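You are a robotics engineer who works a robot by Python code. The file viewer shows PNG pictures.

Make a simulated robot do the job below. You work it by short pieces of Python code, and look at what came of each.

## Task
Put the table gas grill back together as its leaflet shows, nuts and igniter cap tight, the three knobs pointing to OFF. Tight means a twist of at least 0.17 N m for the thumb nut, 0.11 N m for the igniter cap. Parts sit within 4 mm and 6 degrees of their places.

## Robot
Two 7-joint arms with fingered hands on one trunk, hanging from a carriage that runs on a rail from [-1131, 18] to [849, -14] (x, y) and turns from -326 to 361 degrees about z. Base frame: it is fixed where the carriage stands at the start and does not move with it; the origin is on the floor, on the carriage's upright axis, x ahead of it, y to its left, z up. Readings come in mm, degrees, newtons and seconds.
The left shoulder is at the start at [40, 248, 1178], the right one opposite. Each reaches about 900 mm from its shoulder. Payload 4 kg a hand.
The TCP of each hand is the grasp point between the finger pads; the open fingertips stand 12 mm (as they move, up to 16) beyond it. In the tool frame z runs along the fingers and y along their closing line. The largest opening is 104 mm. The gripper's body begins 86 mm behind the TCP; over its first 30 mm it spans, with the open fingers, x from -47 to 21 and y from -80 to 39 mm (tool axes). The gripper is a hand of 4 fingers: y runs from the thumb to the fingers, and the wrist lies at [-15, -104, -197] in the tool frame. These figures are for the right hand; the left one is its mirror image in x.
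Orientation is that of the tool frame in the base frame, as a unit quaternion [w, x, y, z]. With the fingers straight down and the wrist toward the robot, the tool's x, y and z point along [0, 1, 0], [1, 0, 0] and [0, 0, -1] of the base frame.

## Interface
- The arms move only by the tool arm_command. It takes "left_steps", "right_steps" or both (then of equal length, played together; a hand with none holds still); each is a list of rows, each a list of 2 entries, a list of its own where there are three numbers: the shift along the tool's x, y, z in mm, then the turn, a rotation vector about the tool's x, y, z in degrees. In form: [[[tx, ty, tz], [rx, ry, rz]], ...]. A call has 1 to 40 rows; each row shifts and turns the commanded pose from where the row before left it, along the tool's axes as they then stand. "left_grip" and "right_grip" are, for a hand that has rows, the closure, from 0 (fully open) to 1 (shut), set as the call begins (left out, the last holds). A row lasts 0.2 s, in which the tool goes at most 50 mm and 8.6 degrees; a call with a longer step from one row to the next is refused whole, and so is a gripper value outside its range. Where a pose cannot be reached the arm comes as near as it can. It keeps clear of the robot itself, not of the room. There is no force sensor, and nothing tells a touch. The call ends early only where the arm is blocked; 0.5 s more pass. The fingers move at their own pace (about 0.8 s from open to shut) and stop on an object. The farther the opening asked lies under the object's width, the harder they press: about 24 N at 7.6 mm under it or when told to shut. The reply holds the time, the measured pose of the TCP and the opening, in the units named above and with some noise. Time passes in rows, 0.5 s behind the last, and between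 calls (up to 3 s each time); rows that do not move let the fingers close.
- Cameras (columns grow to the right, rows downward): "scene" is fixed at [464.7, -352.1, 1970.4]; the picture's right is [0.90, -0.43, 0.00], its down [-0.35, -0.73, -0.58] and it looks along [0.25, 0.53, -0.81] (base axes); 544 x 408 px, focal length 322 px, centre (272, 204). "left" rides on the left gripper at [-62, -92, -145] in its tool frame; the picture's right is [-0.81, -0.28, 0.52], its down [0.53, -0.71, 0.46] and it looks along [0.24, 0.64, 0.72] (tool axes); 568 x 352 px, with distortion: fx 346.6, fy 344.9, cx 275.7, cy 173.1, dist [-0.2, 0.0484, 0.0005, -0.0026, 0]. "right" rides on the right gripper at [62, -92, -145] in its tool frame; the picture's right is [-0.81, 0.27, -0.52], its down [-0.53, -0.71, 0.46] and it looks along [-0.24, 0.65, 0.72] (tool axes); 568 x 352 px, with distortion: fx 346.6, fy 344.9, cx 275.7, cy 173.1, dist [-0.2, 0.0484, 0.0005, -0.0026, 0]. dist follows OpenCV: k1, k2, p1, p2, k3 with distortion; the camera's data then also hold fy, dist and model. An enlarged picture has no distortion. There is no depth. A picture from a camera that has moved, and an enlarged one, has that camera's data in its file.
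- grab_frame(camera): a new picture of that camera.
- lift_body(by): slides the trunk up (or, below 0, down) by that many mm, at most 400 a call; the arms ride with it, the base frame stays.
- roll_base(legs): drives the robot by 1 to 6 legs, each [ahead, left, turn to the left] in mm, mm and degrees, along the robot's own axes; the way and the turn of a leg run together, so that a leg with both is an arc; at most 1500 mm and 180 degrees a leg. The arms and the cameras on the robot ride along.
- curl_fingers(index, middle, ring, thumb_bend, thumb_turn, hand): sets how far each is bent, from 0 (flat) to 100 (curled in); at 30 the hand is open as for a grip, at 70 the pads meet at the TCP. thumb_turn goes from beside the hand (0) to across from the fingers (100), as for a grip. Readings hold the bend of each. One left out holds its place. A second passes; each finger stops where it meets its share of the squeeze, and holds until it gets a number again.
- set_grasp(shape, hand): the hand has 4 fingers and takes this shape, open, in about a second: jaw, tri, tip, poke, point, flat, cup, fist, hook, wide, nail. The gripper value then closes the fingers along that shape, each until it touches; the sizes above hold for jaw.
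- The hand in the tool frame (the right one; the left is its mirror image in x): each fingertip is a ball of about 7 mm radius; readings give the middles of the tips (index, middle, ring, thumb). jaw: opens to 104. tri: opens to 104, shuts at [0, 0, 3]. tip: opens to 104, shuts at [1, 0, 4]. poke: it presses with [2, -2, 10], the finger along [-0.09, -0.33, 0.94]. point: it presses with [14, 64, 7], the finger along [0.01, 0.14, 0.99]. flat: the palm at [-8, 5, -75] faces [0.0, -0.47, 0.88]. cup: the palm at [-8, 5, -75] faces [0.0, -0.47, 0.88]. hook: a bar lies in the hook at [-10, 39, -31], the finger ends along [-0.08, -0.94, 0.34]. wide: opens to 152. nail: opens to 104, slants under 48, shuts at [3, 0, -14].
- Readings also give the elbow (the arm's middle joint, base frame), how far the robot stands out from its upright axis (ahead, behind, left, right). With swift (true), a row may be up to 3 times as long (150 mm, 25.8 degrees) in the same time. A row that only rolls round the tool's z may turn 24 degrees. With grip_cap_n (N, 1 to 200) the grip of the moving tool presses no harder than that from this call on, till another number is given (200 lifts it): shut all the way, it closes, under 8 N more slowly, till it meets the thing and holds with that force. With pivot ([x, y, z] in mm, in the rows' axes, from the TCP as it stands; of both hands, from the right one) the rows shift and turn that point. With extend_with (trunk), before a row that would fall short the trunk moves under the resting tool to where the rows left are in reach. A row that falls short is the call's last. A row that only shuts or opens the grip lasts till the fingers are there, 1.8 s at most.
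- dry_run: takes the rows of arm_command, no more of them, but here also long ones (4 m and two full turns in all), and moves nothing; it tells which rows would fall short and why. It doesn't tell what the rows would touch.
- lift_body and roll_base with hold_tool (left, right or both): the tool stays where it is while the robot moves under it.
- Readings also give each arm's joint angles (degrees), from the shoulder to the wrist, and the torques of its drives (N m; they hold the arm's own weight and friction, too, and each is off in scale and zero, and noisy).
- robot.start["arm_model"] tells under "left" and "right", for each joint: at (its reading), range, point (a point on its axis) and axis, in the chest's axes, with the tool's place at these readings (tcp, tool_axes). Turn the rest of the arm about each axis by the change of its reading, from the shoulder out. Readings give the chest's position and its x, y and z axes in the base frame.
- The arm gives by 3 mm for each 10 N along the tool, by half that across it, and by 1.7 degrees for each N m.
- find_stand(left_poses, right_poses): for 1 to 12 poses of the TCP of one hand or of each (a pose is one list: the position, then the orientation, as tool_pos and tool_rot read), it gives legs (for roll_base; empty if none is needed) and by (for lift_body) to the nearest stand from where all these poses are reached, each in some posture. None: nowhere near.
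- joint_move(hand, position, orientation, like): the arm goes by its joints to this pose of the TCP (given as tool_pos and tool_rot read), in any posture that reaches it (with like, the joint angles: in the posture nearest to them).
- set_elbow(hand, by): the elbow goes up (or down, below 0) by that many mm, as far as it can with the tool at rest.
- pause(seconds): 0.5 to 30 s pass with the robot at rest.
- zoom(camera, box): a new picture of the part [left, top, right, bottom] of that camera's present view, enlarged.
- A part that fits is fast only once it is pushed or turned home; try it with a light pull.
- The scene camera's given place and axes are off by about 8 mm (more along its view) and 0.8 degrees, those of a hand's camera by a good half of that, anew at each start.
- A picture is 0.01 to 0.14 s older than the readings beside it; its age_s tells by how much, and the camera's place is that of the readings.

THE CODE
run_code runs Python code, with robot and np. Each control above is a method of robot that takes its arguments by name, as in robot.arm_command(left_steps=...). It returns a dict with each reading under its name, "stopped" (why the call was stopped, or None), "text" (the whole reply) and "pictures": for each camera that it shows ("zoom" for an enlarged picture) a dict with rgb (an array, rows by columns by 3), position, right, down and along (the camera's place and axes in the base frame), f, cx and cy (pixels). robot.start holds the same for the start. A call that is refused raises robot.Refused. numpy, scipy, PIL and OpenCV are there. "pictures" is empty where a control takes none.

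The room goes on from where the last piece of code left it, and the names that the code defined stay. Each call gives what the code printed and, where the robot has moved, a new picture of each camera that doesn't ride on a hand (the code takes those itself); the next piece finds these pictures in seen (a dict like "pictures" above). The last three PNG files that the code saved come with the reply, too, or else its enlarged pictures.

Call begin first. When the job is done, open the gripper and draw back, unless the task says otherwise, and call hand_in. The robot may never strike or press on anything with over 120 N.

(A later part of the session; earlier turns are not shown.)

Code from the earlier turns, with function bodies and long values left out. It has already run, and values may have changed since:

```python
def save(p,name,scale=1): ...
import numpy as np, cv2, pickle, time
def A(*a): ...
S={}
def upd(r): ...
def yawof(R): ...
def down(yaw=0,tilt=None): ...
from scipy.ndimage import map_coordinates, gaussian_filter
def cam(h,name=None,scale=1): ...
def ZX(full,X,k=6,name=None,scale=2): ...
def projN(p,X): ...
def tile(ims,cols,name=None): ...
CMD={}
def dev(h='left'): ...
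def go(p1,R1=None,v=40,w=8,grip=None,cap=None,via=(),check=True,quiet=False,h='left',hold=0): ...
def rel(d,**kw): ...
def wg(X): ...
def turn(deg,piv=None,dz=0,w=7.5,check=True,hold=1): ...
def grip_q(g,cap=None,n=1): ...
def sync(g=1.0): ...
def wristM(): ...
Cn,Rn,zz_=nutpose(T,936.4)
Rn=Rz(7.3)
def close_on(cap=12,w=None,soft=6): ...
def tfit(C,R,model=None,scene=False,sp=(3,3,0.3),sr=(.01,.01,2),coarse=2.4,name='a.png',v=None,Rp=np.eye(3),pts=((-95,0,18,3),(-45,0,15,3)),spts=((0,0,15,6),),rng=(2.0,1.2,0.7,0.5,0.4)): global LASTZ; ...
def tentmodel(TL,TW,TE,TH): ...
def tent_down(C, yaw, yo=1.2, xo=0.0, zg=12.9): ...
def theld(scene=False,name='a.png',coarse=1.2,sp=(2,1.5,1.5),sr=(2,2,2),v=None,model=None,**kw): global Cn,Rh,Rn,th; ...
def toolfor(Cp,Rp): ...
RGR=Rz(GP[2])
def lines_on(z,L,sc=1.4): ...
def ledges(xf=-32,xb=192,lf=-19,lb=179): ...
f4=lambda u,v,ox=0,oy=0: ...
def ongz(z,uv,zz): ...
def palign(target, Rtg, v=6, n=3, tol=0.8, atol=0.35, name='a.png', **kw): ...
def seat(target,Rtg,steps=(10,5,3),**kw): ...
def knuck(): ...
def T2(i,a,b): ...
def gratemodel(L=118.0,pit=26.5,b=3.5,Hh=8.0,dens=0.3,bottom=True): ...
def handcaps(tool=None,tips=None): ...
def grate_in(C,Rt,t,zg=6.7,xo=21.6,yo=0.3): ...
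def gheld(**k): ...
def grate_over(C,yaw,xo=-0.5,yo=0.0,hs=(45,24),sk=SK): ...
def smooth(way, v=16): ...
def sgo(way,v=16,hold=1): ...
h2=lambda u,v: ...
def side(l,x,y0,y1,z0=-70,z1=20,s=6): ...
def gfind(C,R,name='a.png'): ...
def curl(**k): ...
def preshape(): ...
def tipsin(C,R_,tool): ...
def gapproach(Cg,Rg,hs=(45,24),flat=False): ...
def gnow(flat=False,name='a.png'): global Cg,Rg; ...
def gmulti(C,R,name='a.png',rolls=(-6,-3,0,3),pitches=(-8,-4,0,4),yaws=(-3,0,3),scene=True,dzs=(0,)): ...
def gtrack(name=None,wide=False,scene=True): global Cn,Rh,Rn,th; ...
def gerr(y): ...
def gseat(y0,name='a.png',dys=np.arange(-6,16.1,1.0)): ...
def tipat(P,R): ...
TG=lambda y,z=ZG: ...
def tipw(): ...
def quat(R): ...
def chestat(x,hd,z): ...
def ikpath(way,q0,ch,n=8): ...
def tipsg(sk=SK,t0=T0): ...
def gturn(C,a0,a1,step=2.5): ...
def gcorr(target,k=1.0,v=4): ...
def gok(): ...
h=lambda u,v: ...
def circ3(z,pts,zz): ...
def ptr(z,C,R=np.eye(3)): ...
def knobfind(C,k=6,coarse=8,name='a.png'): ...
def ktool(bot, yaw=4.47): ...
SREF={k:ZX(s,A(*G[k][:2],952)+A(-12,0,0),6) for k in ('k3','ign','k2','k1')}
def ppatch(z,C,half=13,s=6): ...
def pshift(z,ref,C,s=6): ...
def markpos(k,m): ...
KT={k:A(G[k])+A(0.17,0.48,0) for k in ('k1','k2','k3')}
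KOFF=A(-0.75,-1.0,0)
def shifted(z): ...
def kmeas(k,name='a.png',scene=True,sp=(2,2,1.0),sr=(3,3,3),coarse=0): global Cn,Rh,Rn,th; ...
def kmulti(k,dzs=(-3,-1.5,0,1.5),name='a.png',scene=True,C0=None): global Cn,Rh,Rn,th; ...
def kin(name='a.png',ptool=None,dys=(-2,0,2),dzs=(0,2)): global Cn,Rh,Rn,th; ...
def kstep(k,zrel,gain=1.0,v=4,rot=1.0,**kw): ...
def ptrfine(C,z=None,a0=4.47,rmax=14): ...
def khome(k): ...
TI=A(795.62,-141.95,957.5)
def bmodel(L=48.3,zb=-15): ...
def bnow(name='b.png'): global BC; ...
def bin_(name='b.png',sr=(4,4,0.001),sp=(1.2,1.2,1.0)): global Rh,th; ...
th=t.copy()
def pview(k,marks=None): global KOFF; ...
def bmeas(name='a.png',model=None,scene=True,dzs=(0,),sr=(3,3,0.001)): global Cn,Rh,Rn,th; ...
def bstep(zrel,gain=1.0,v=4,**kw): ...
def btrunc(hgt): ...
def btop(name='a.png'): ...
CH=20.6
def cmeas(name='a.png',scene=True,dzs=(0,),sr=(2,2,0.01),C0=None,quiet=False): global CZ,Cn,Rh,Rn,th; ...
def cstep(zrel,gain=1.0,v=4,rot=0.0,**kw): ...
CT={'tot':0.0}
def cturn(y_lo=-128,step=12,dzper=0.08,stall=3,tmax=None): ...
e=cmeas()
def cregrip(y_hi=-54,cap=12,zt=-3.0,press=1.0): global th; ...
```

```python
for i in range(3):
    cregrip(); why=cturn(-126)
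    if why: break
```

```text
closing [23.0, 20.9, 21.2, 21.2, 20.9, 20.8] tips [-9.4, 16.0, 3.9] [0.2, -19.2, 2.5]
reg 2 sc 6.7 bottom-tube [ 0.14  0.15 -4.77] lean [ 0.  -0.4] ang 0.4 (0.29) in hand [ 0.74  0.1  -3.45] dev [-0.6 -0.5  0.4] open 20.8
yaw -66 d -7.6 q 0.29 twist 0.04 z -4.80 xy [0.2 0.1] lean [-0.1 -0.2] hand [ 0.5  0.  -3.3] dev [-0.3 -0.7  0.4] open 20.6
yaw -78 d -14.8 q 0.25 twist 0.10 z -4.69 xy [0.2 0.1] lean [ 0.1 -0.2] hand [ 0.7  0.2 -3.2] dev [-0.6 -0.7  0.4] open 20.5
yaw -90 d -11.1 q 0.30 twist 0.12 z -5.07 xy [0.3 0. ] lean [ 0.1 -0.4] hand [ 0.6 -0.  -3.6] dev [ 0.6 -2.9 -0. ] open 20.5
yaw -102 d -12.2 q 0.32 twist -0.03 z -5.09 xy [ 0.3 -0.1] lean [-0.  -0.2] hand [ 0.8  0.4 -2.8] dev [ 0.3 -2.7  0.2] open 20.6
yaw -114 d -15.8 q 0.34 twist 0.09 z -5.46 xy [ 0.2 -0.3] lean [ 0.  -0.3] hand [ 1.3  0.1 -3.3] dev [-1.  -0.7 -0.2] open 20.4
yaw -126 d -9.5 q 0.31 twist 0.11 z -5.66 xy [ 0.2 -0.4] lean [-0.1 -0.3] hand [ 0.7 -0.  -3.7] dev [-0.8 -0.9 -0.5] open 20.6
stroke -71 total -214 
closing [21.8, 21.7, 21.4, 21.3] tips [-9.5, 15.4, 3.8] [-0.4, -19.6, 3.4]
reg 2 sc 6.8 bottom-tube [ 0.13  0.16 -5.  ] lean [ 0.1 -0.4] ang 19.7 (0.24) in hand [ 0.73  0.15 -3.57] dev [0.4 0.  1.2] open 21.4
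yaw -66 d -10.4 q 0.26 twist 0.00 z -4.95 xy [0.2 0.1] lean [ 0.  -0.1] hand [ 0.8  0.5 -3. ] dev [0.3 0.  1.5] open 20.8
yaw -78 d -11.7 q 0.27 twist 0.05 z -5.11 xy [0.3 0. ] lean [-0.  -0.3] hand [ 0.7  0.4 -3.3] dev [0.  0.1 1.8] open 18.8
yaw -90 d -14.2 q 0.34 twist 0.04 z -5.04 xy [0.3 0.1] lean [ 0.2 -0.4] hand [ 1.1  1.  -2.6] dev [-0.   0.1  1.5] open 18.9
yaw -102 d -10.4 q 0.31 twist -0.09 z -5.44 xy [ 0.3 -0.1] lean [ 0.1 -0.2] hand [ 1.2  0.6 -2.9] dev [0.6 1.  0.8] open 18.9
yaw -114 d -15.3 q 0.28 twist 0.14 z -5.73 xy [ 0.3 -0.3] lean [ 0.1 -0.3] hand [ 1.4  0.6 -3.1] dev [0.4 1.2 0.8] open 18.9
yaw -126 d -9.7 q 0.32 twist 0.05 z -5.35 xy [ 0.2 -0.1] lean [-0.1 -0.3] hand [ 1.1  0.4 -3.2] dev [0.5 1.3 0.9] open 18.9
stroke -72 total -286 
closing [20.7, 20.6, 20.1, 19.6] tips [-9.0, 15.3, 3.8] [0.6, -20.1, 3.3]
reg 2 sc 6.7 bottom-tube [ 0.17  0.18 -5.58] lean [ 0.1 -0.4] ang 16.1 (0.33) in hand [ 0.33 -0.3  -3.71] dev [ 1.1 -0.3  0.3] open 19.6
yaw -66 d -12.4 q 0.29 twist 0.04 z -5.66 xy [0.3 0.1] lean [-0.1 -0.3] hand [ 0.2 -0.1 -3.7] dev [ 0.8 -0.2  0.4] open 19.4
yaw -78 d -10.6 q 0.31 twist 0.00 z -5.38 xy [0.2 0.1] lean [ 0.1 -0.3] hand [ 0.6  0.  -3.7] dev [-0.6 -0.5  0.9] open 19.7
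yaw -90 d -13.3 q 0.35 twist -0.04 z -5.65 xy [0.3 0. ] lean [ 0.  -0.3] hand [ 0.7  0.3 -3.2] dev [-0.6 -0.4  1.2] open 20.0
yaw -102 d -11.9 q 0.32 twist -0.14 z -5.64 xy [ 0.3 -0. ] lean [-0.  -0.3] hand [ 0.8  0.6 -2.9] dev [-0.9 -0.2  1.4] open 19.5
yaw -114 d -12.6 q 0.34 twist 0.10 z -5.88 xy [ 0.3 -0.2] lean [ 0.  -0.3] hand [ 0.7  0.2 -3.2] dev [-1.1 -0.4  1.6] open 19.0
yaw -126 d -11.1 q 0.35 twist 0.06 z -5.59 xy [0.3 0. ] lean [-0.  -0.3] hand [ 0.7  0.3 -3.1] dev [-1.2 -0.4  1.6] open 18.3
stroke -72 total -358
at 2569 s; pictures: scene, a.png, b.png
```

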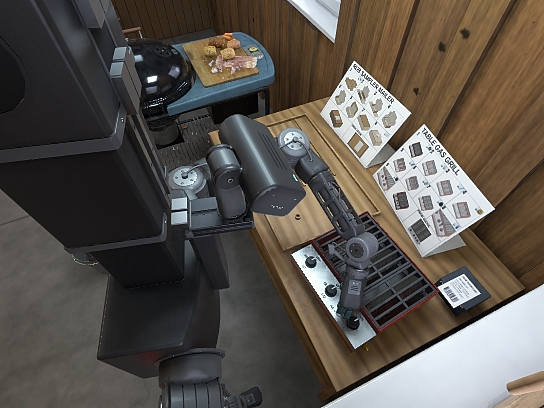

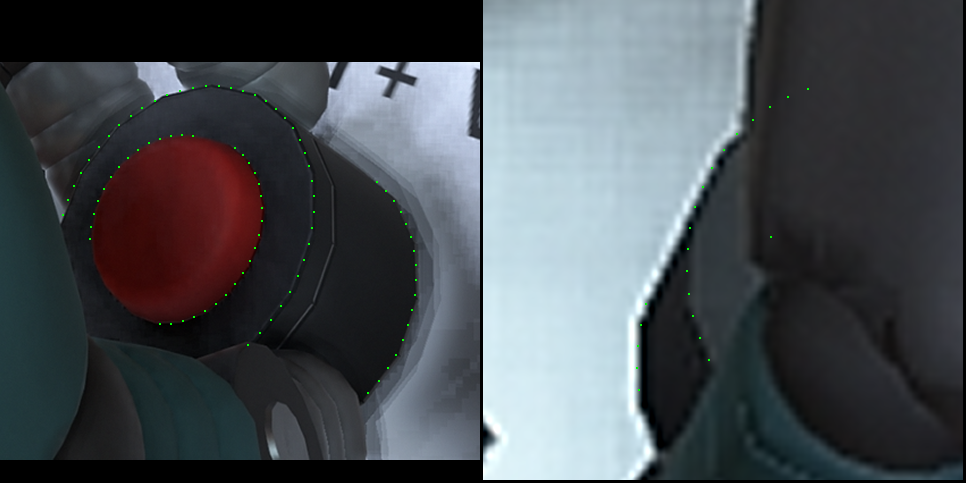

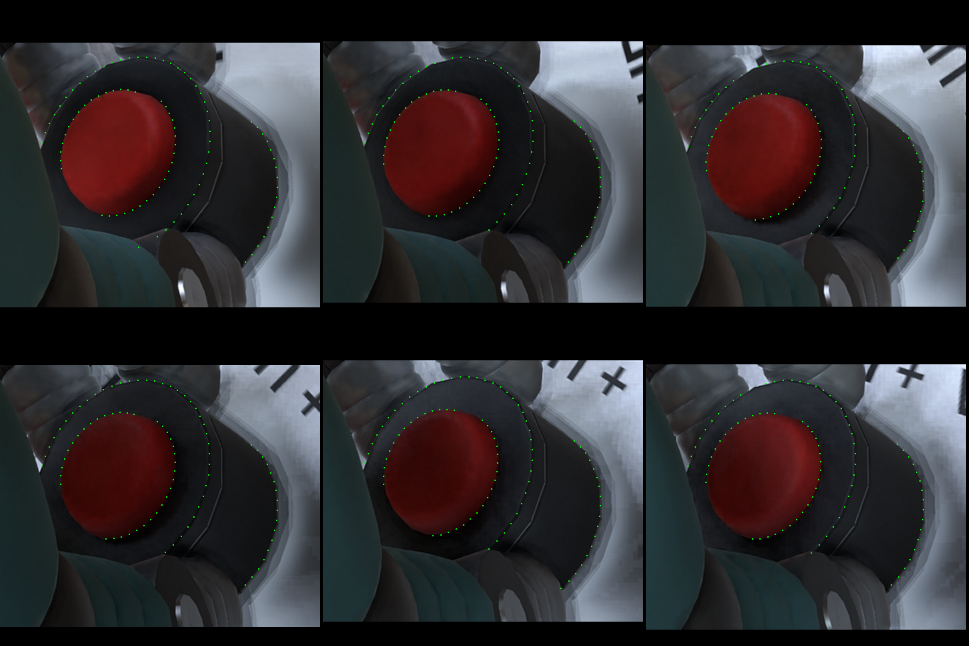

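```python
def kchk():
    s=cam('scene'); o=[]
    for k in ('k1','k2','k3'):
        try: o.append(ptrfine(KT[k]+A(0.3,-0.2,11.3),ZX(s,KT[k],6))[:2])
        except Exception as ex: o.append('hidden')
    print('knobs',o)
for i in range(3):
    cregrip(zt=-2.4); kchk(); why=cturn(-126)
    if why: break
```

```text
closing [18.6, 20.7, 20.7, 19.5, 19.6] tips [-11.0, 16.6, 3.7] [-0.6, -19.0, 3.2]
reg 2 sc 6.9 bottom-tube [ 0.07  0.14 -5.71] lean [ 0.1 -0.4] ang 11.2 (0.29) in hand [-0.55  0.58 -2.87] dev [-0.6 -0.   0.1] open 19.6
code277:9: RankWarning: Polyfit may be poorly conditioned
  m=np.array(mids); sl=np.polyfit(m[:,0],m[:,1],1)
knobs [(21.81, 1), 'hidden', (-1.02, 24)]
yaw -66 d -11.3 q 0.29 twist -0.01 z -6.02 xy [0.2 0.1] lean [ 0.  -0.3] hand [-0.6  0.5 -3. ] dev [-0.5 -0.2 -0. ] open 19.6
yaw -78 d -11.0 q 0.28 twist -0.00 z -6.13 xy [0.3 0. ] lean [-0.1 -0.5] hand [-0.8  0.  -3.8] dev [-0.8 -0.4 -0.6] open 20.6
yaw -90 d -10.0 q 0.27 twist -0.04 z -6.02 xy [0.3 0. ] lean [-0.  -0.3] hand [-1.   0.7 -3.2] dev [-0.6 -0.4 -0.5] open 19.6
yaw -102 d -14.4 q 0.28 twist 0.11 z -6.18 xy [ 0.3 -0.1] lean [-0.  -0.3] hand [-0.7  0.7 -3.2] dev [-0.9 -0.6 -0.4] open 19.1
yaw -114 d -10.9 q 0.28 twist 0.16 z -6.19 xy [ 0.3 -0.1] lean [-0.1 -0.4] hand [-0.7  0.8 -3.1] dev [-1.  -0.7 -0.1] open 19.1
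yaw -126 d -14.1 q 0.31 twist 0.06 z -6.21 xy [ 0.3 -0.1] lean [-0.3 -0.5] hand [-0.6  0.5 -3.5] dev [-1.4 -1.  -0.2] open 19.9
stroke -72 total -429 
closing [23.5, 22.3, 22.1, 21.8, 20.9] tips [-9.1, 16.8, 4.1] [-0.3, -18.9, 3.2]
reg 2 sc 6.8 bottom-tube [ 0.2   0.14 -6.54] lean [ 0.1 -0.4] ang 6.9 (0.31) in hand [ 0.32  0.26 -3.6 ] dev [-1.2 -0.8 -0.9] open 20.9
knobs [(-18.51, 4), 'hidden', (-1.04, 24)]
yaw -66 d -8.2 q 0.28 twist 0.06 z -6.61 xy [0.3 0.1] lean [-0.2 -0.4] hand [-0.1  0.1 -3.5] dev [-0.9 -0.9 -0.8] open 20.8
yaw -78 d -15.2 q 0.28 twist 0.10 z -6.28 xy [0.2 0.1] lean [-0.1 -0.5] hand [ 0.5  0.5 -3.1] dev [-1.4 -0.9 -0.6] open 20.4
yaw -90 d -10.2 q 0.28 twist -0.06 z -6.54 xy [0.2 0. ] lean [ 0.1 -0.4] hand [ 0.6  0.5 -3.3] dev [-1.1 -0.4  0.7] open 20.4
yaw -102 d -14.4 q 0.29 twist 0.02 z -6.48 xy [ 0.3 -0. ] lean [ 0.1 -0.3] hand [ 0.8  0.8 -2.8] dev [-1.3 -0.3  0.8] open 20.4
yaw -114 d -10.0 q 0.33 twist 0.12 z -6.92 xy [ 0.3 -0.3] lean [ 0.  -0.3] hand [ 0.8  0.5 -3.1] dev [-1.4 -0.2  0.9] open 20.4
yaw -126 d -13.8 q 0.31 twist 0.11 z -6.47 xy [ 0.3 -0. ] lean [-0.1 -0.4] hand [ 0.8  0.7 -3. ] dev [-1.4 -0.2  0.9] open 20.7
stroke -72 total -501 
closing [21.0, 21.2, 21.4, 20.9] tips [-9.0, 16.9, 4.2] [-0.1, -18.9, 3.1]
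reg 2 sc 6.8 bottom-tube [ 0.16  0.14 -6.66] lean [-0.  -0.2] ang 2.5 (0.31) in hand [-0.14  0.87 -3.47] dev [-0.7  0.1 -0.4] open 21.2
knobs [(-31.21, 6), (6.54, 2), (-1.07, 24)]
yaw -66 d -8.4 q 0.30 twist 0.00 z -6.72 xy [0.2 0.2] lean [-0.  -0.3] hand [-0.1  0.9 -3.1] dev [-0.7 -0.2  0.1] open 19.5
yaw -78 d -14.3 q 0.28 twist -0.01 z -6.68 xy [0.2 0.1] lean [-0.1 -0.3] hand [ 0.1  0.9 -3. ] dev [-0.9 -0.4  0. ] open 19.9
yaw -90 d -13.7 q 0.31 twist 0.07 z -6.89 xy [ 0.2 -0. ] lean [ 0.1 -0.3] hand [ 0.2  0.9 -3.3] dev [-1.1 -0.3  0.3] open 19.4
yaw -102 d -11.8 q 0.35 twist -0.01 z -6.99 xy [ 0.3 -0.1] lean [-0.  -0.2] hand [ 0.4  0.8 -2.9] dev [-1.2 -0.6  0.3] open 19.2
yaw -114 d -9.5 q 0.36 twist -0.01 z -7.23 xy [ 0.2 -0.2] lean [ 0.2 -0.4] hand [ 0.4  0.9 -2.7] dev [ 0.1 -0.8  0.3] open 19.3
yaw -126 d -12.4 q 0.33 twist 0.08 z -6.88 xy [0.3 0. ] lean [-0.1 -0.4] hand [ 0.6  0.7 -2.7] dev [-0.3 -1.   0.5] open 18.8
stroke -70 total -571
at 2614 s; pictures: scene, a.png, b.png
```

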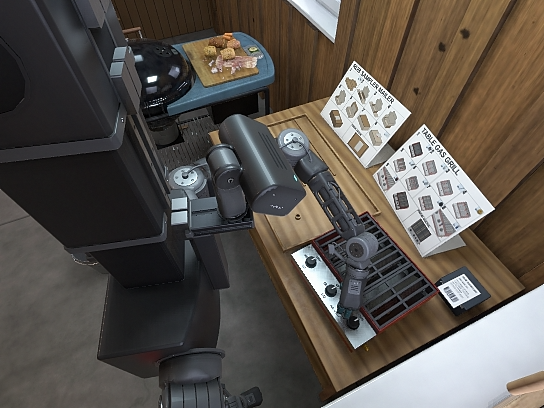

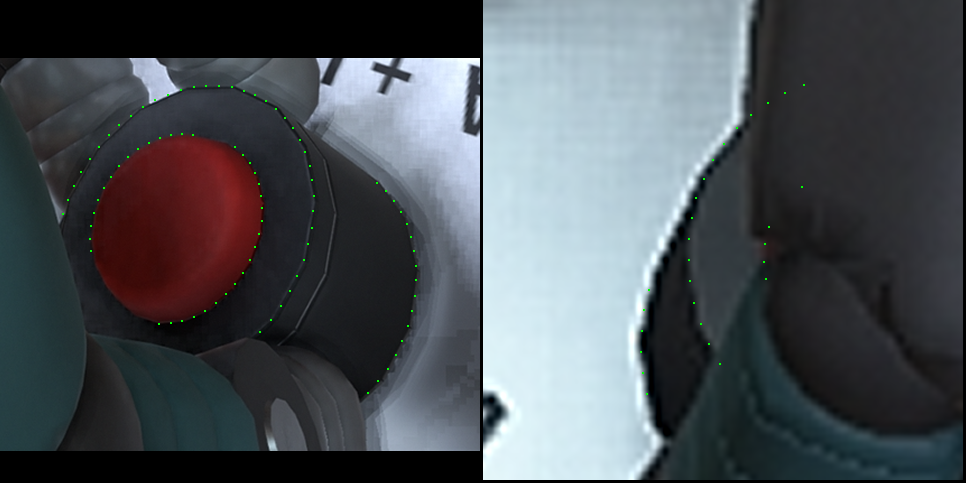

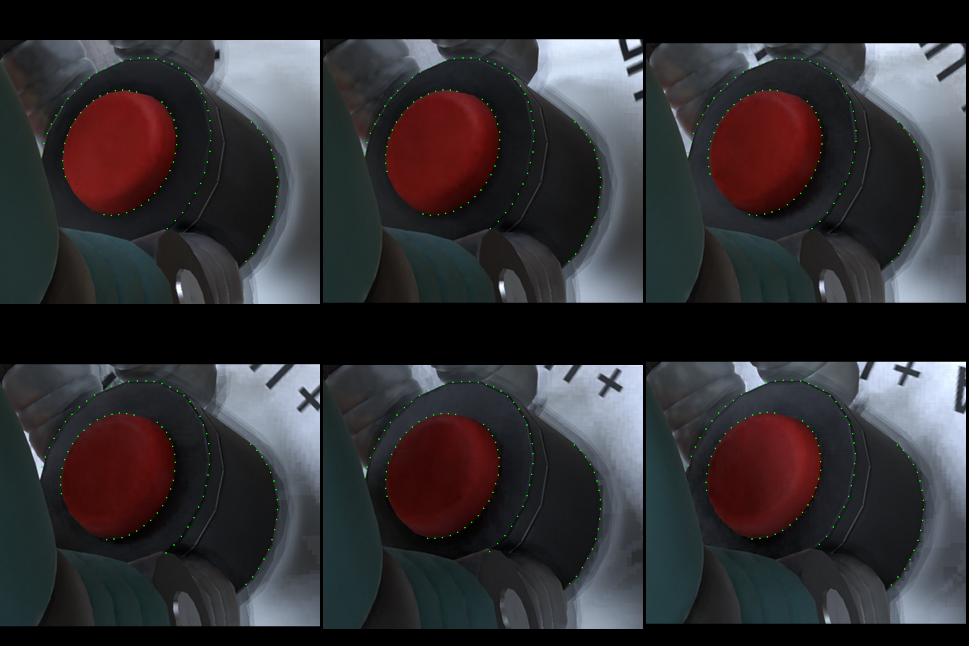

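```python
import warnings; warnings.simplefilter('ignore')
def kchk():
    s=cam('scene'); o=[]
    for k in ('k1','k2','k3'):
        try:
            r=ptrfine(KT[k]+A(0.3,-0.2,11.3),ZX(s,KT[k],6)); o.append(r[0] if r[1]>=14 else 'hidden')
        except Exception as ex: o.append('hidden')
    print('knobs',o)
kchk()
for i in range(3):
    cregrip(zt=-2.4); why=cturn(-126); kchk()
    if why: break
```

```text
knobs [2.02, -2.47, -1.06]
closing [22.7, 22.7, 22.1, 21.7] tips [-9.0, 17.0, 3.6] [-1.2, -17.5, 3.0]
reg 2 sc 6.6 bottom-tube [ 0.11  0.12 -6.9 ] lean [ 0.1 -0.3] ang 0.1 (0.32) in hand [ 0.95  1.55 -3.44] dev [0.  0.5 0.6] open 21.7
yaw -66 d -8.8 q 0.33 twist 0.04 z -7.27 xy [0.3 0.1] lean [-0.  -0.3] hand [ 0.3  1.1 -4.1] dev [-0.2  0.6 -0.4] open 21.7
yaw -78 d -14.3 q 0.29 twist 0.11 z -7.15 xy [0.2 0.1] lean [-0.1 -0.2] hand [ 0.7  1.3 -4.1] dev [-0.5  0.7 -0.3] open 21.4
yaw -90 d -12.7 q 0.35 twist -0.09 z -7.29 xy [0.2 0.1] lean [ 0.1 -0.4] hand [ 0.8  1.5 -3.8] dev [-0.3  0.6 -0.2] open 21.4
yaw -102 d -11.2 q 0.33 twist 0.04 z -7.44 xy [ 0.3 -0.1] lean [-0.1 -0.2] hand [ 0.9  1.2 -3.6] dev [-0.4  0.4 -0.3] open 21.3
yaw -114 d -12.9 q 0.33 twist 0.06 z -7.33 xy [ 0.2 -0.1] lean [ 0.  -0.2] hand [ 0.8  1.1 -3.7] dev [-0.1  0.4 -0.2] open 21.0
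yaw -126 d -10.4 q 0.34 twist 0.07 z -7.42 xy [ 0.3 -0.1] lean [-0.1 -0.4] hand [ 1.1  1.1 -3.4] dev [-0.3  0.4  0.1] open 20.7
stroke -70 total -641 
knobs [1.98, -2.51, -1.04]
closing [21.4, 21.4, 21.1, 20.4] tips [-8.6, 15.7, 4.5] [0.4, -19.2, 2.7]
reg 2 sc 6.7 bottom-tube [ 0.07  0.1  -7.3 ] lean [ 0.2 -0.2] ang 19.9 (0.24) in hand [ 0.71  0.82 -2.65] dev [-1.5 -1.   0.9] open 20.8
yaw -66 d -14.1 q 0.26 twist 0.03 z -7.50 xy [0.3 0.1] lean [ 0.1 -0.3] hand [ 0.8  0.9 -2.5] dev [-1.5 -0.9  1. ] open 20.8
yaw -78 d -9.8 q 0.28 twist 0.06 z -7.50 xy [0.3 0.1] lean [-0.  -0.2] hand [ 0.7  1.1 -2.4] dev [-1.6 -0.8  1.1] open 20.8
yaw -90 d -14.0 q 0.33 twist -0.09 z -7.71 xy [0.3 0. ] lean [ 0.  -0.3] hand [ 0.6  1.1 -2.7] dev [-1.4 -0.7  1.2] open 20.7
yaw -102 d -9.6 q 0.36 twist -0.03 z -7.72 xy [ 0.3 -0.1] lean [-0.1 -0.2] hand [ 0.7  1.2 -2.5] dev [-1.5 -0.7  1.3] open 20.7
yaw -114 d -11.2 q 0.34 twist 0.05 z -8.13 xy [ 0.3 -0.2] lean [ 0.1 -0.4] hand [ 0.4  1.  -2.6] dev [ 0.1  1.  -0.2] open 19.5
yaw -126 d -6.5 q 0.35 twist 0.15 z -7.86 xy [ 0.2 -0.2] lean [-0.1 -0.3] hand [-0.2  1.  -2.3] dev [ 0.1 -0.4  0.8] open 19.0
stroke -65 total -706 
knobs [2.05, -2.38, -1.1]
closing [20.2, 21.7, 21.7, 19.3, 19.1] tips [-9.1, 15.6, 5.0] [-0.2, -20.3, 2.8]
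reg 2 sc 6.7 bottom-tube [ 0.13  0.1  -7.81] lean [ 0.1 -0.3] ang 0.1 (0.31) in hand [ 0.32 -0.23 -3.41] dev [ 1.1 -0.1  1.2] open 19.0
yaw -66 d -2.1 q 0.38 twist 0.23 z -7.91 xy [0.3 0.1] lean [-0.1 -0.3] hand [-0.7 -0.4 -3.4] dev [1.6 0.2 1.7] open 18.5
yaw -78 d -6.7 q 0.33 twist 0.24 z -7.87 xy [0.3 0. ] lean [-0.3 -0.2] hand [-1.1 -0.  -3.6] dev [ 0.8 -0.3  1.8] open 18.9
yaw -90 d -5.2 q 0.36 twist 0.16 z -7.75 xy [ 0.2 -0. ] lean [-0.1 -0.1] hand [-1.2  0.3 -3.3] dev [ 1.  -0.7  1.6] open 18.9
yaw -102 d -0.8 q 0.38 twist 0.38 z -7.98 xy [ 0.3 -0. ] lean [-0.  -0.3] hand [-0.8  0.1 -3.3] dev [ 0.7 -0.3  1.3] open 18.3
yaw -114 d 0.2 q 0.30 twist 0.22 z -7.48 xy [0.2 0.2] lean [ 0.2 -0.3] hand [ 2.8 -0.1 -3.6] dev [-3.1  0.1  1.4] open 18.1
yaw -126 d -0.2 q 0.34 twist 0.50 z -7.56 xy [0.2 0.2] lean [ 0.1 -0.5] hand [ 2.6 -0.1 -4.3] dev [-3.2  1.2  1. ] open 20.2
stroke -15 total -721 STALL
knobs [2.07, -2.39, -1.04]
at 2659 s; pictures: scene, a.png, b.png
```

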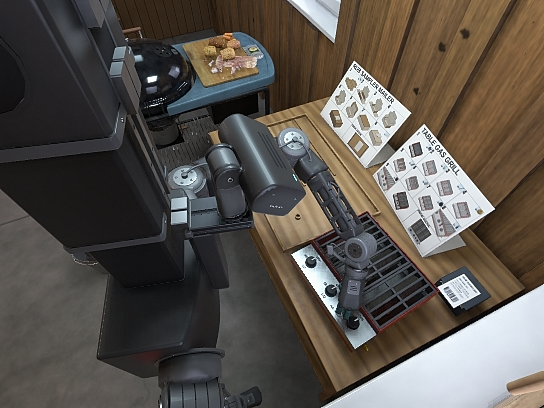

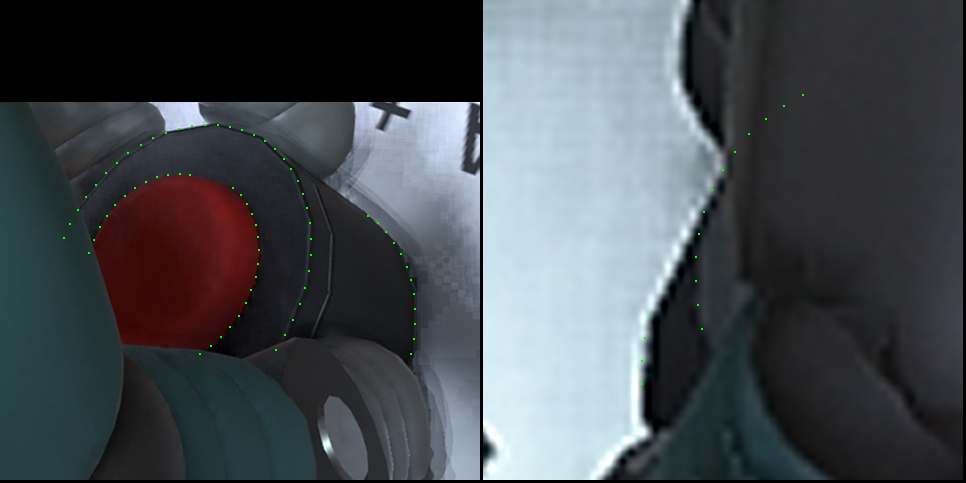

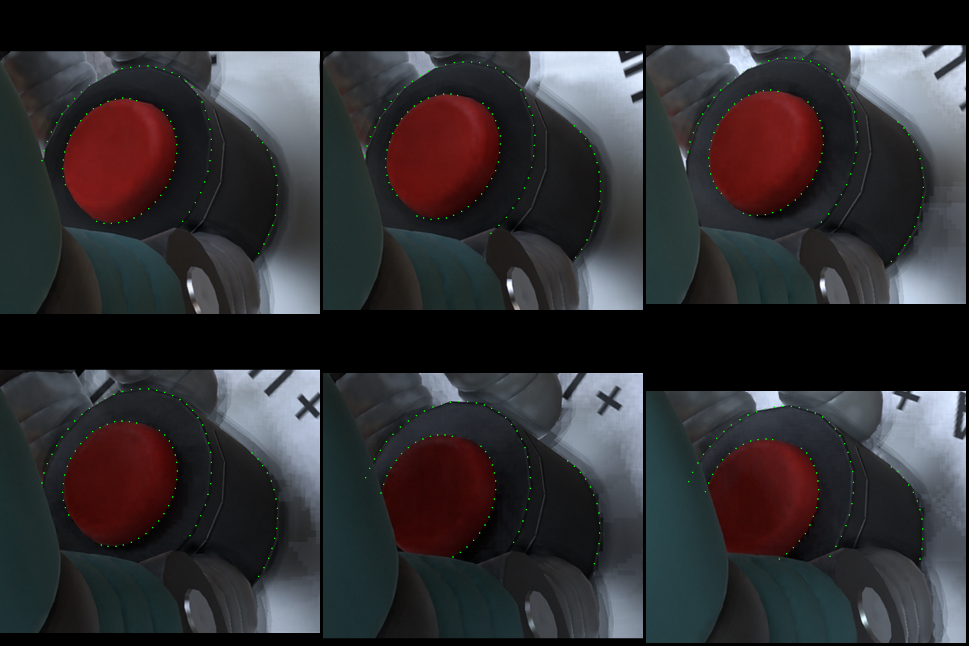

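```python
ms=[]
for i in range(5):
    upd(robot.pause(seconds=0.5)); ms.append(wristM()+0.22)
print('held twist',np.round(ms,2),np.mean(ms).round(2))
a_before=CZ[0]
cregrip(zt=-2.4,cap=16); print('angle before',a_before); why=cturn(-102,stall=9); kchk()
ms=[]
for i in range(5):
    upd(robot.pause(seconds=0.5)); ms.append(wristM()+0.22)
print('held twist',np.round(ms,2),np.mean(ms).round(2))
```

```text
held twist [0.39 0.44 0.37 0.37 0.39] 0.39
closing [21.8, 21.5, 21.5, 19.4, 19.3] tips [-10.2, 14.0, 4.0] [0.4, -19.4, 3.0]
reg 2 sc 6.5 bottom-tube [ 0.19  0.1  -8.07] lean [ 0.  -0.4] ang 7.9 (0.33) in hand [ 0.78  0.14 -2.79] dev [-0.2  0.2  1.2] open 19.3
angle before 7.846933732843796
yaw -66 d 1.1 q 0.30 twist 0.17 z -8.14 xy [0.4 0.1] lean [-0.1 -0.3] hand [-0.6  0.  -2.5] dev [0.4 1.6 1.2] open 18.5
yaw -78 d -0.7 q 0.36 twist 0.31 z -7.98 xy [0.3 0. ] lean [-0.1 -0.2] hand [ 0.  -0.2 -2.7] dev [-0.6 -1.7  1.9] open 18.5
yaw -90 d -0.2 q 0.32 twist 0.30 z -8.01 xy [ 0.3 -0. ] lean [-0.  -0.2] hand [ 1.9 -0.5 -3.5] dev [-2.6 -1.2  0.8] open 18.5
yaw -102 d 0.2 q 0.38 twist 0.54 z -8.02 xy [ 0.2 -0.1] lean [-0.  -0.1] hand [ 1.  -0.7 -3.6] dev [-1.4  0.2  0.8] open 18.4
stroke 0 total -721 
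knobs [1.67, -2.63, -1.03]
held twist [0.56 0.48 0.58 0.43 0.48] 0.51
at 2679 s; pictures: scene, a.png, b.png
```

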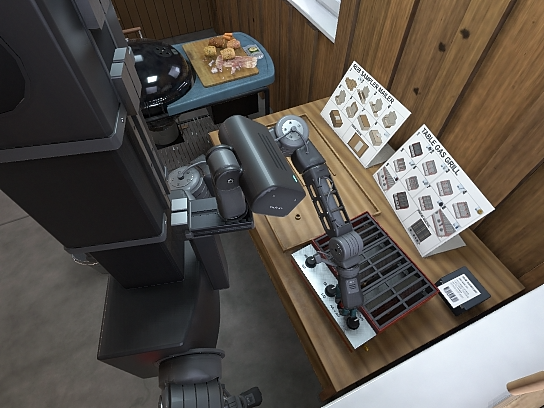

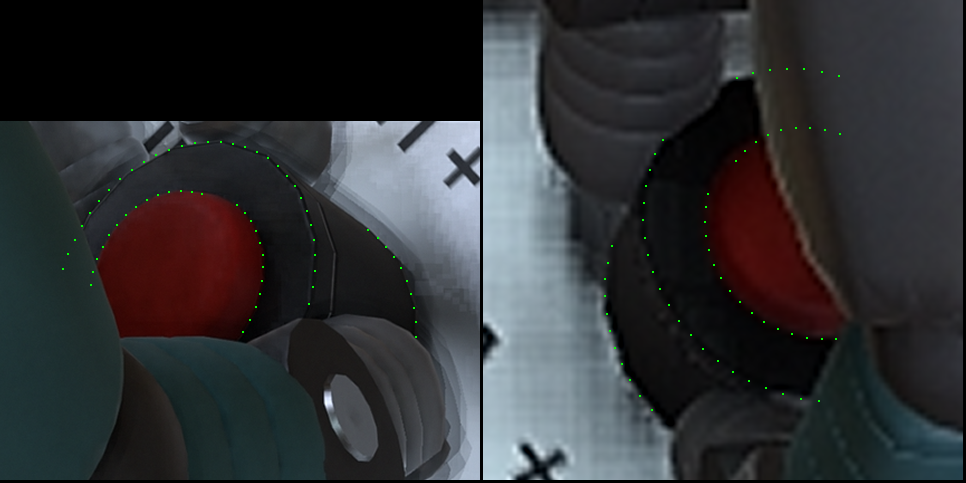

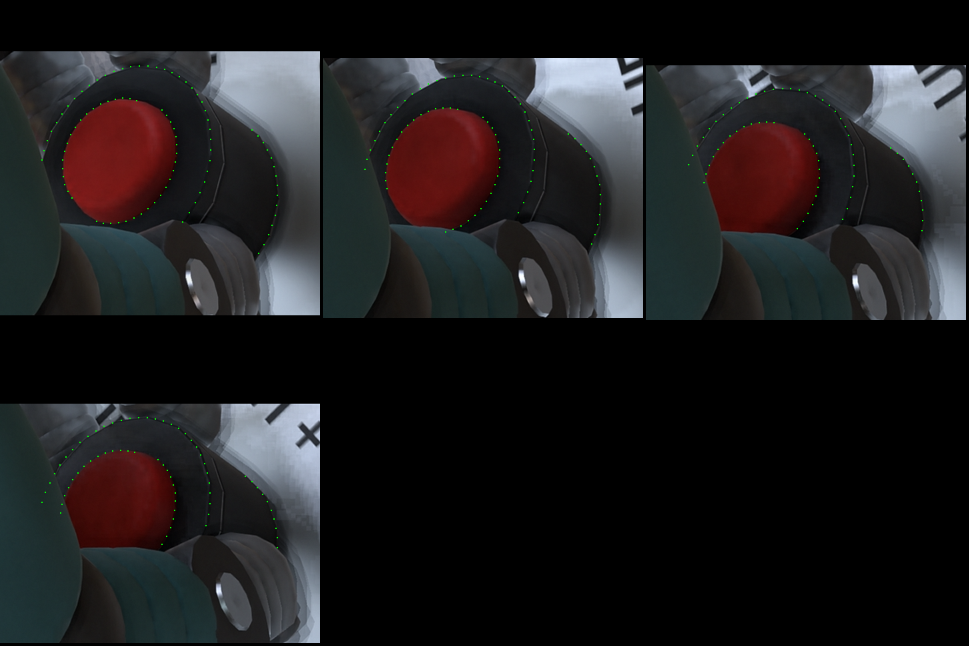

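```python
grip_q(0.71,cap=200,n=3); sync(0.7); rel((0,0,18),v=6,check=False,quiet=True); rel((0,0,50),v=20,check=False,quiet=True); grip_q(0.0,n=3); sync()
go((850,-60,1090),down(-80),v=25,hold=1)
f=cam('left'); save(f,'b.png')
e=cmeas(C0=TI+A(0.2,0.1,CH-8),dzs=(0,))
for k in ('k1','k2','k3'):
    try: kmulti(k,C0=KT[k]+A(0.3,-0.2,11.3),dzs=(0,),name='c.png')
    except Exception as ex: print(k,ex)
kchk()
```

```text
pos [ 850.5  -58.9 1089.9] yaw -80.2 tilt 0.2 dev [ 0.5  1.1 -0.1] [-0.1 -0.1 -0.2] open 102.1 q [116, 47, -122, 118, 101, -35, 0] elb [759, 372, 1392]
reg 3 sc 8.3 bottom-tube [ 0.04  0.06 -7.77] lean [ 0.1 -0.2] ang 4.1 (0.09) in hand [-68.31  72.92 119.47] dev [ 0.5  1.1 -0.1] open 102.1
reg 0 sc 5.4 bottom-stem [ -0.57  -0.43 -11.25] lean [-0.5 -0.3] ptr 1.6 in hand [ -53.01 -100.01  114.72] dev [ 0.5  1.1 -0.1] open 102.1
reg 2 sc 7.9 bottom-stem [  0.08  -0.66 -12.87] lean [-0.4  1.6] ptr -2.3 in hand [-63.07  14.94 116.57] dev [ 0.5  1.1 -0.1] open 102.1
reg 1 sc 7.3 bottom-stem [  0.1   -1.   -12.68] lean [-0.3  1.3] ptr 1.3 in hand [-73.67 131.03 116.59] dev [ 0.5  1.1 -0.1] open 102.1
knobs [2.01, -2.31, -1.07]
at 2686 s; pictures: scene, b.png, a.png, c.png
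```

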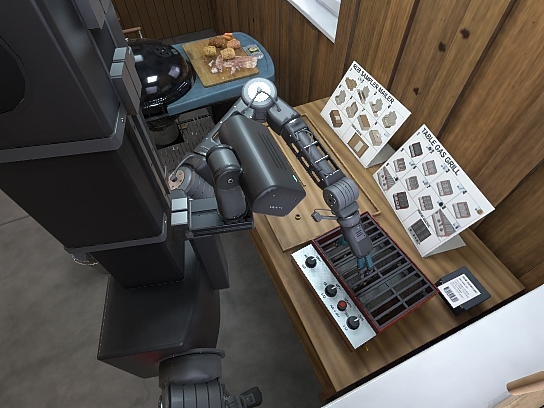

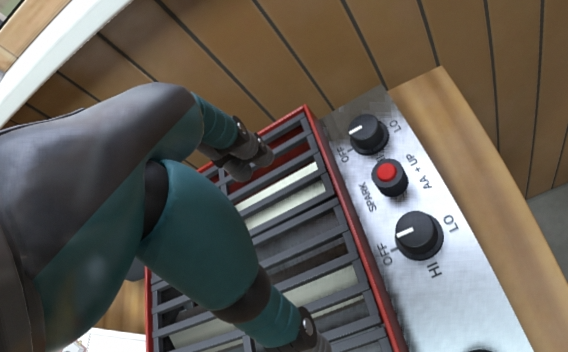

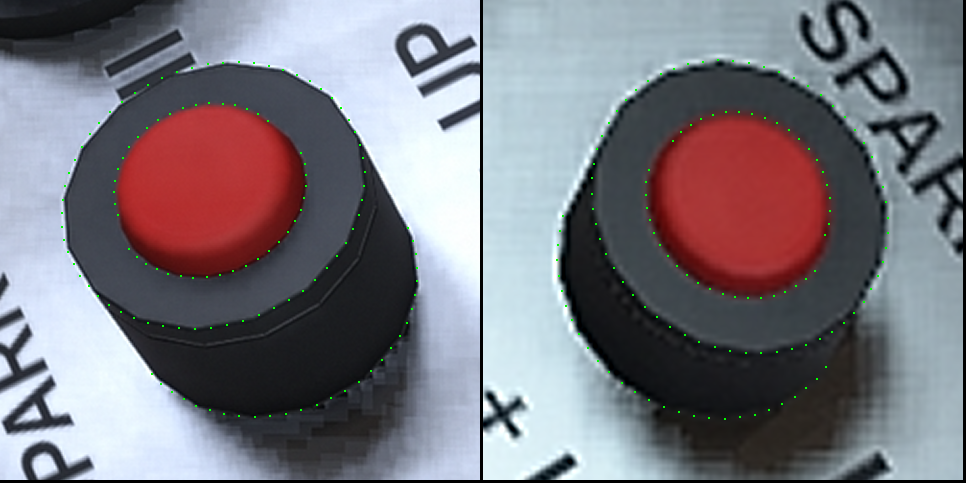

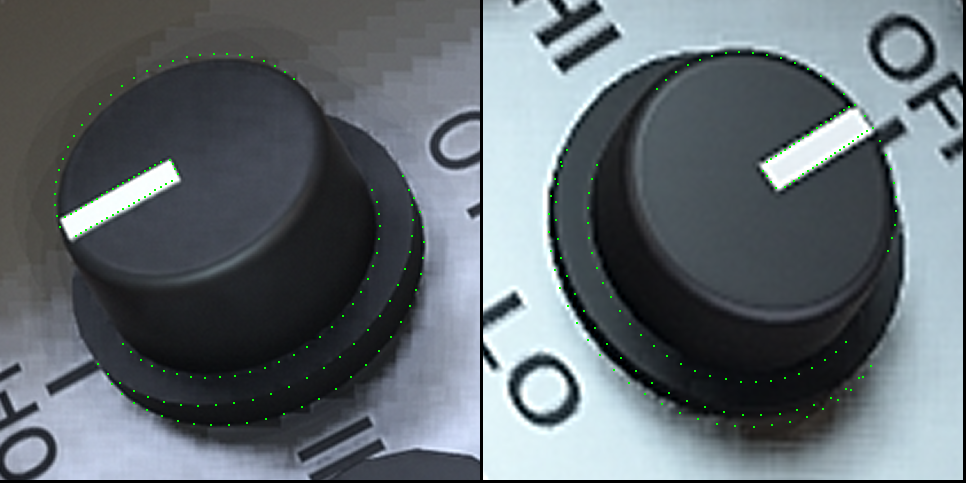

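```python
for k in ('k1','k2','k3'):
    z=SREF[k]; g=z['rgb'].astype(float).mean(2); ts=np.arange(-4,4.01,0.05); o=[]
    for r in (22.5,23.5,24.5,25.5):
        X=A(*KT[k][:2],949)+np.c_[np.full(len(ts),r),ts,np.zeros(len(ts))]@RGR.T; uv=projN(z,X); v=map_coordinates(g,[uv[:,1],uv[:,0]],order=1); w=np.maximum((v.max()+v.min())/2-v,0); o.append(np.degrees(np.arctan2((w*ts).sum()/w.sum(),r)))
    print(k,'tick direction',np.round(o,1))
upd(robot.set_elbow(hand='left',by=-90)); sync()
go((835,60,1050),down(-80),v=25,hold=1,quiet=True); kmulti('k1',C0=KT['k1']+A(0.3,-0.2,11.3),dzs=(0,),name='c.png')
go((930,90,1070),down(-75),v=25,hold=1,quiet=True)
for y in (116,0,-116): gseat(y,name='c.png',dys=np.arange(-4,4.1,1))
go((900,430,1130),down(-20),via=[(A(900,250,1100),down(-55))],v=35,hold=1); save(cam('left'),'b.png')
s=cam('scene'); ZX(s,TG(0)+A(-35,0,0),3.0,'a.png')
```

```text
k1 tick direction [0.2 0.3 0.3 0.2]
k2 tick direction [-1.9 -5.6 -7.4 -7.6]
k3 tick direction [-0.6 -0.5 -0.5 -0.4]
reg 2 sc 8.0 bottom-stem [ -0.05  -0.68 -12.76] lean [-0.5  1.7] ptr 1.7 in hand [-59.71  19.6   75.64] dev [ 1.7  2.3 -1.1] open 102.1
score [9.52, 9.51, 9.49, 9.49] [ 77.67 116.7  966.64] [-0.07 -0.16 -0.52]
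score [10.73, 10.73, 10.68, 10.71] [ 77.68   0.3  966.31] [-0.38 -0.2  -0.2 ]
score [12.48, 12.48, 12.48, 12.48] [  78.89 -116.49  967.34] [-0.21 -0.14  0.22]
pos [ 900.2  429.7 1131.7] yaw -20.0 tilt 0.3 dev [ 0.2 -0.3  1.7] [ 0.2 -0.1  0. ] open 102.1 q [93, 115, -88, 115, 94, -58, -5] elb [464, 546, 1298]
at 2693 s; pictures: scene, c.png, b.png, a.png
```

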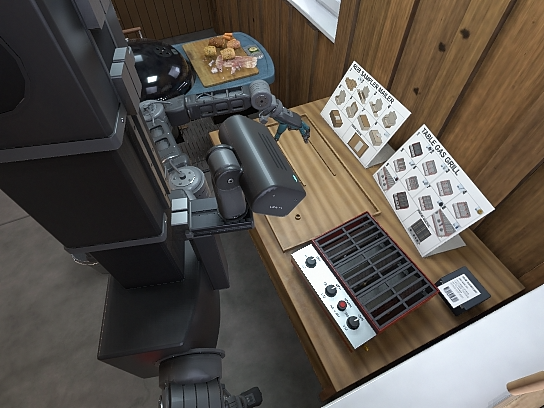

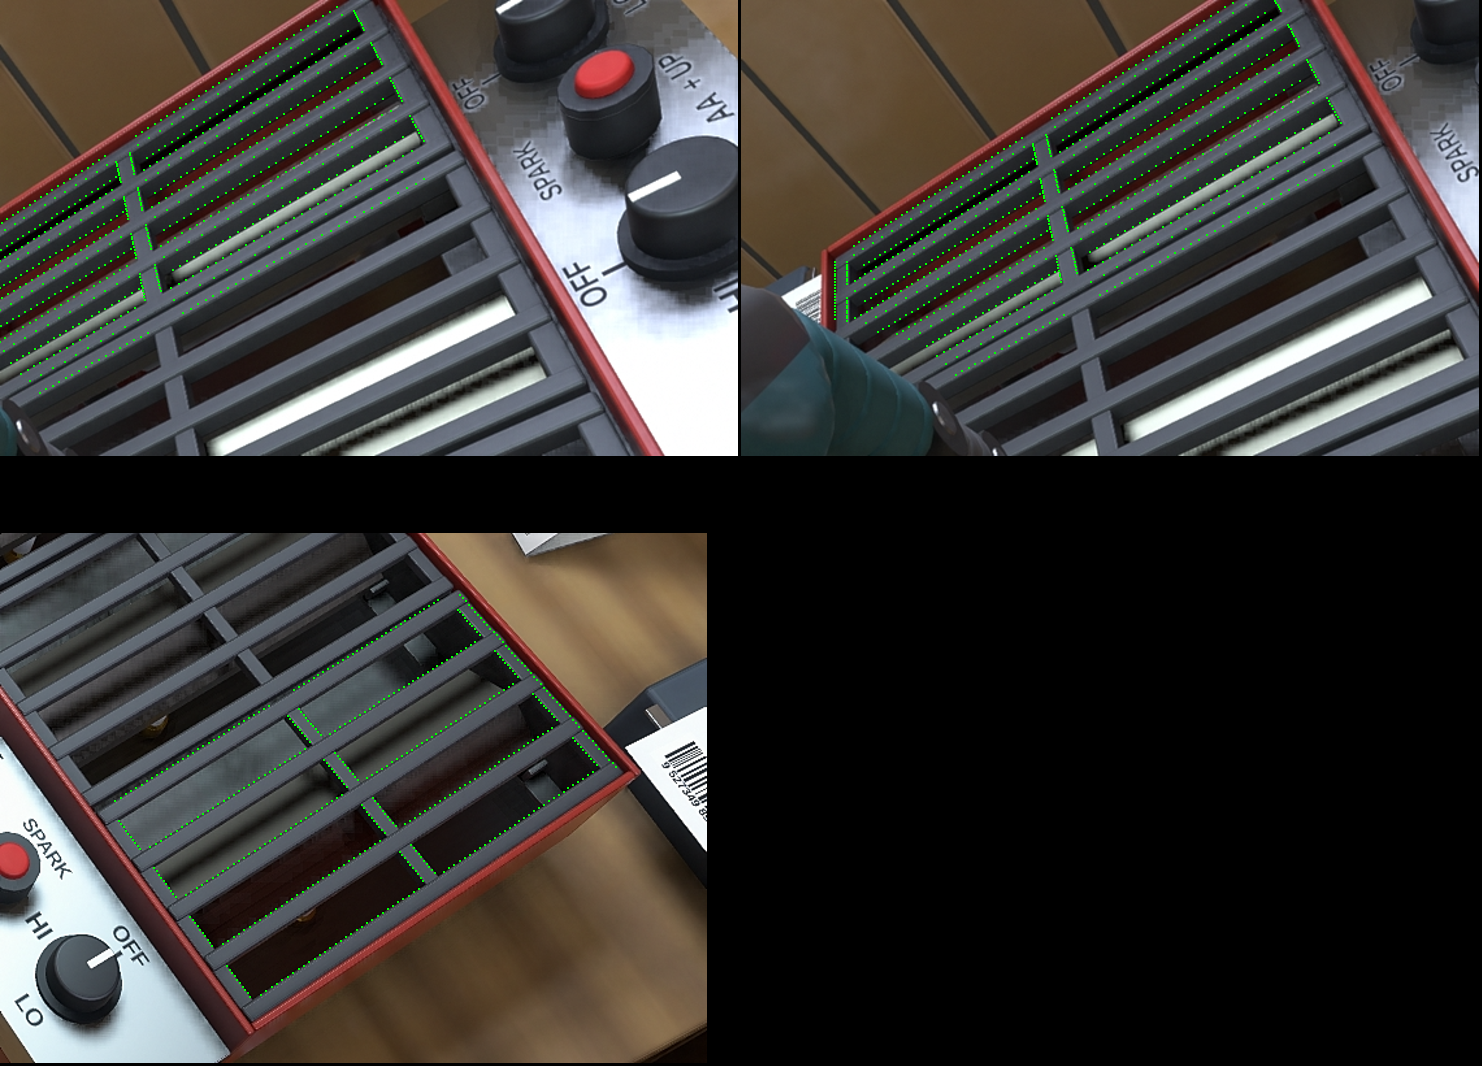

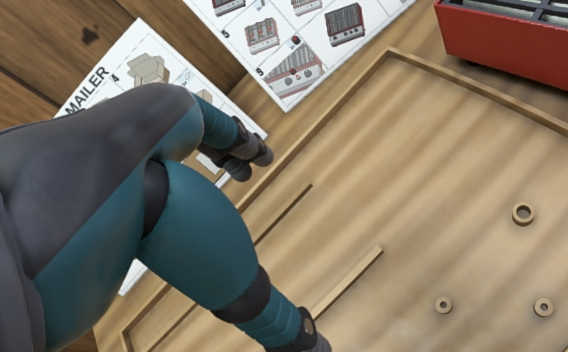

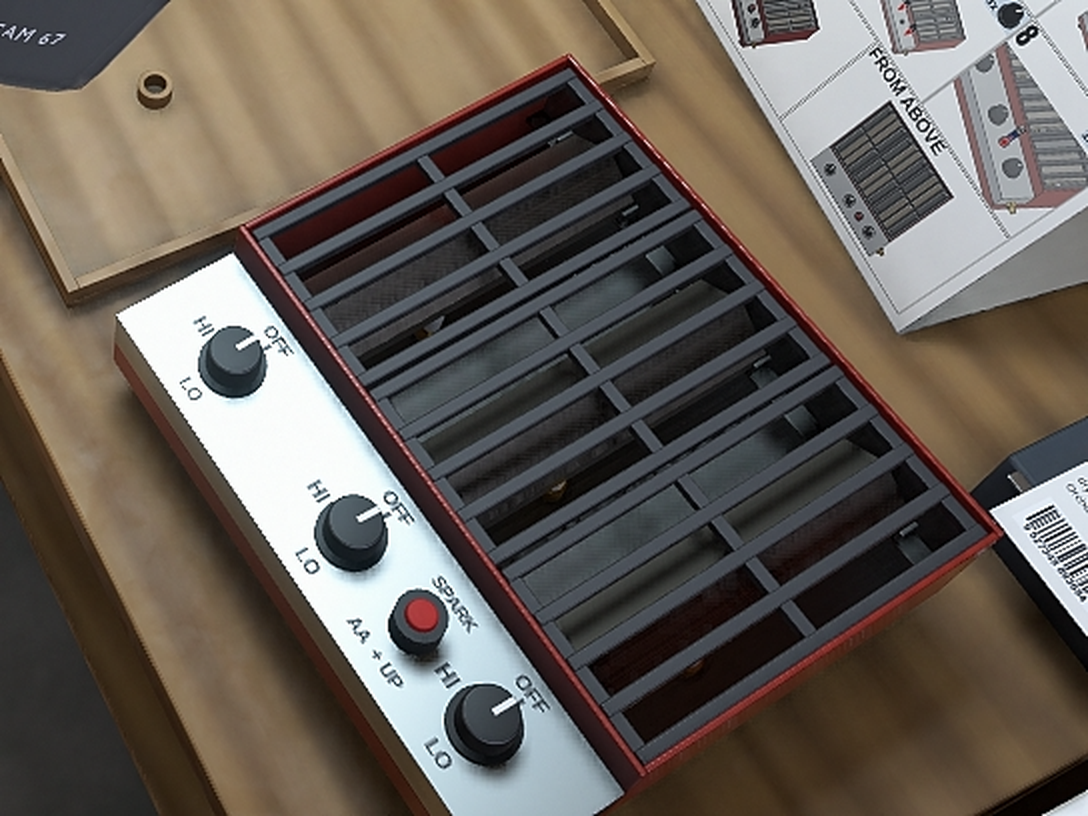

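```python
s=cam('scene')
for k in ('k1','k2','k3'):
    z=ZX(s,KT[k],6); g=z['rgb'].astype(float).mean(2); ts=np.arange(-3,3.01,0.05); o=[]
    for r in (25,25.5,26):
        X=A(*KT[k][:2],949)+np.c_[np.full(len(ts),r),ts,np.zeros(len(ts))]@RGR.T; uv=projN(z,X); v=map_coordinates(g,[uv[:,1],uv[:,0]],order=1); w=np.maximum((v.max()+v.min())/2-v,0); o.append(np.degrees(np.arctan2((w*ts).sum()/w.sum(),r)))
    print(k,'tick direction',np.round(o,1))
kchk()
go((850,560,1130),down(40),v=35,hold=1); save(cam('left'),'b.png')
go((790,520,1160),down(20),v=30,hold=1); upd(robot.pause(seconds=2)); print(S['left_opening'], S['right_opening'])
ZX(cam('scene'),TG(0)+A(-35,0,0),3.0,'a.png')
```

```text
k1 tick direction [0.2 0.2 0.2]
k2 tick direction [-0.1 -0.1  0.1]
k3 tick direction [-0.4 -0.4 -0.3]
knobs [1.95, -2.31, -1.12]
pos [ 849.7  559.3 1131.4] yaw 40.2 tilt 0.3 dev [-0.3 -0.7  1.4] [ 0.  -0.3  0.2] open 102.1 q [88, 125, -84, 119, 63, -70, 56] elb [411, 540, 1313]
pos [ 788.8  519.3 1159.3] yaw 20.2 tilt 0.4 dev [-1.2 -0.7 -0.7] [-0.1 -0.3  0.2] open 102.1 q [92, 138, -81, 129, 77, -66, 30] elb [337, 512, 1297]
102.1 10.8
at 2699 s; pictures: scene, b.png, a.png
```

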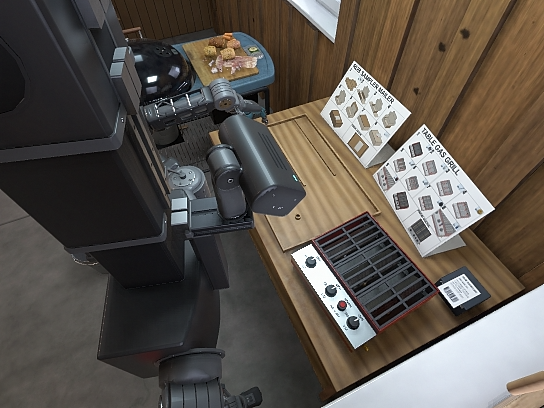

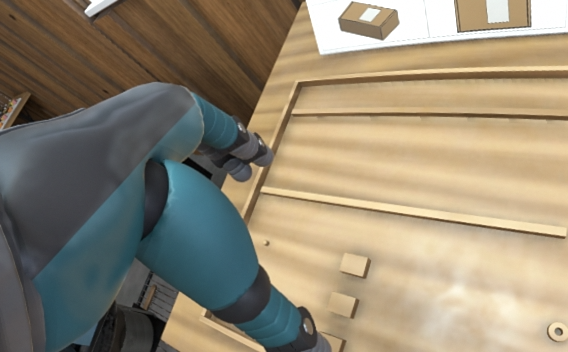

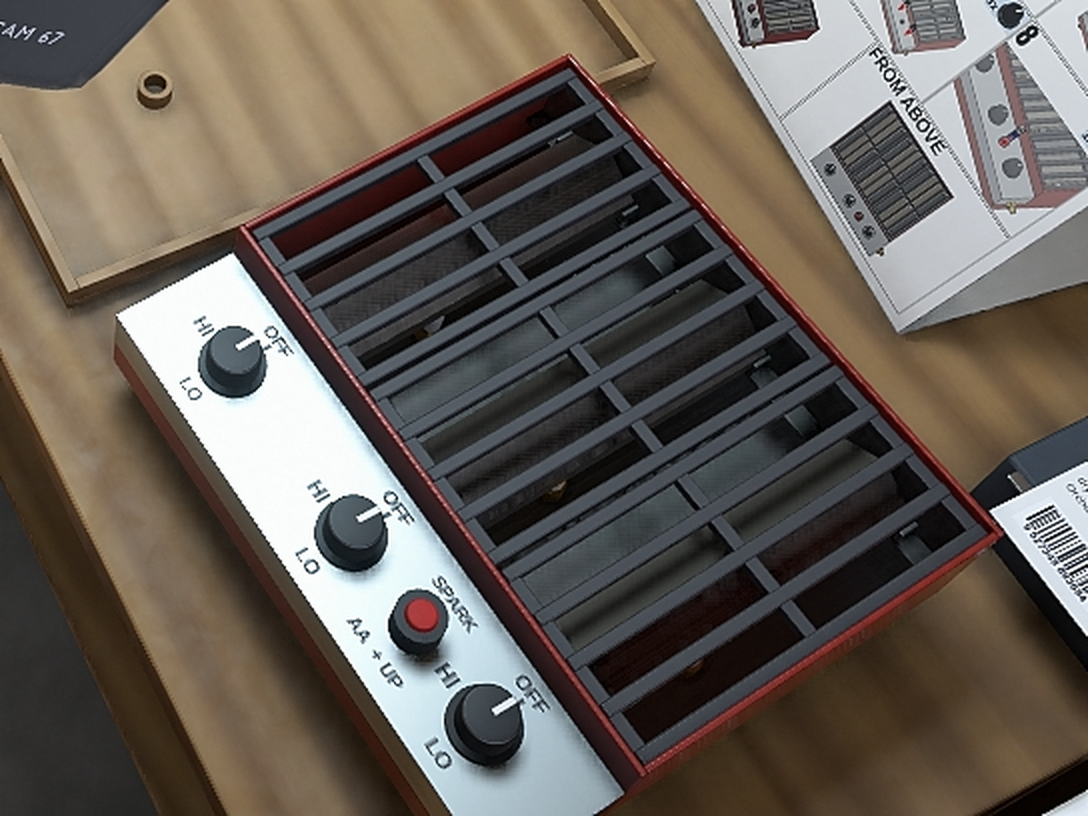

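```python
print(S['right_tool_pos'],S['right_shape'])
upd(robot.set_grasp(shape='jaw',hand='right')); upd(robot.pause(seconds=1)); print(S['right_tool_pos'],S['right_opening'],S['left_opening'],S['stopped'])
```

```text
[419.1, -193.0, 437.1] tip
[419.0, -193.0, 437.1] 96.0 102.1 None
at 2701 s; pictures: scene
```

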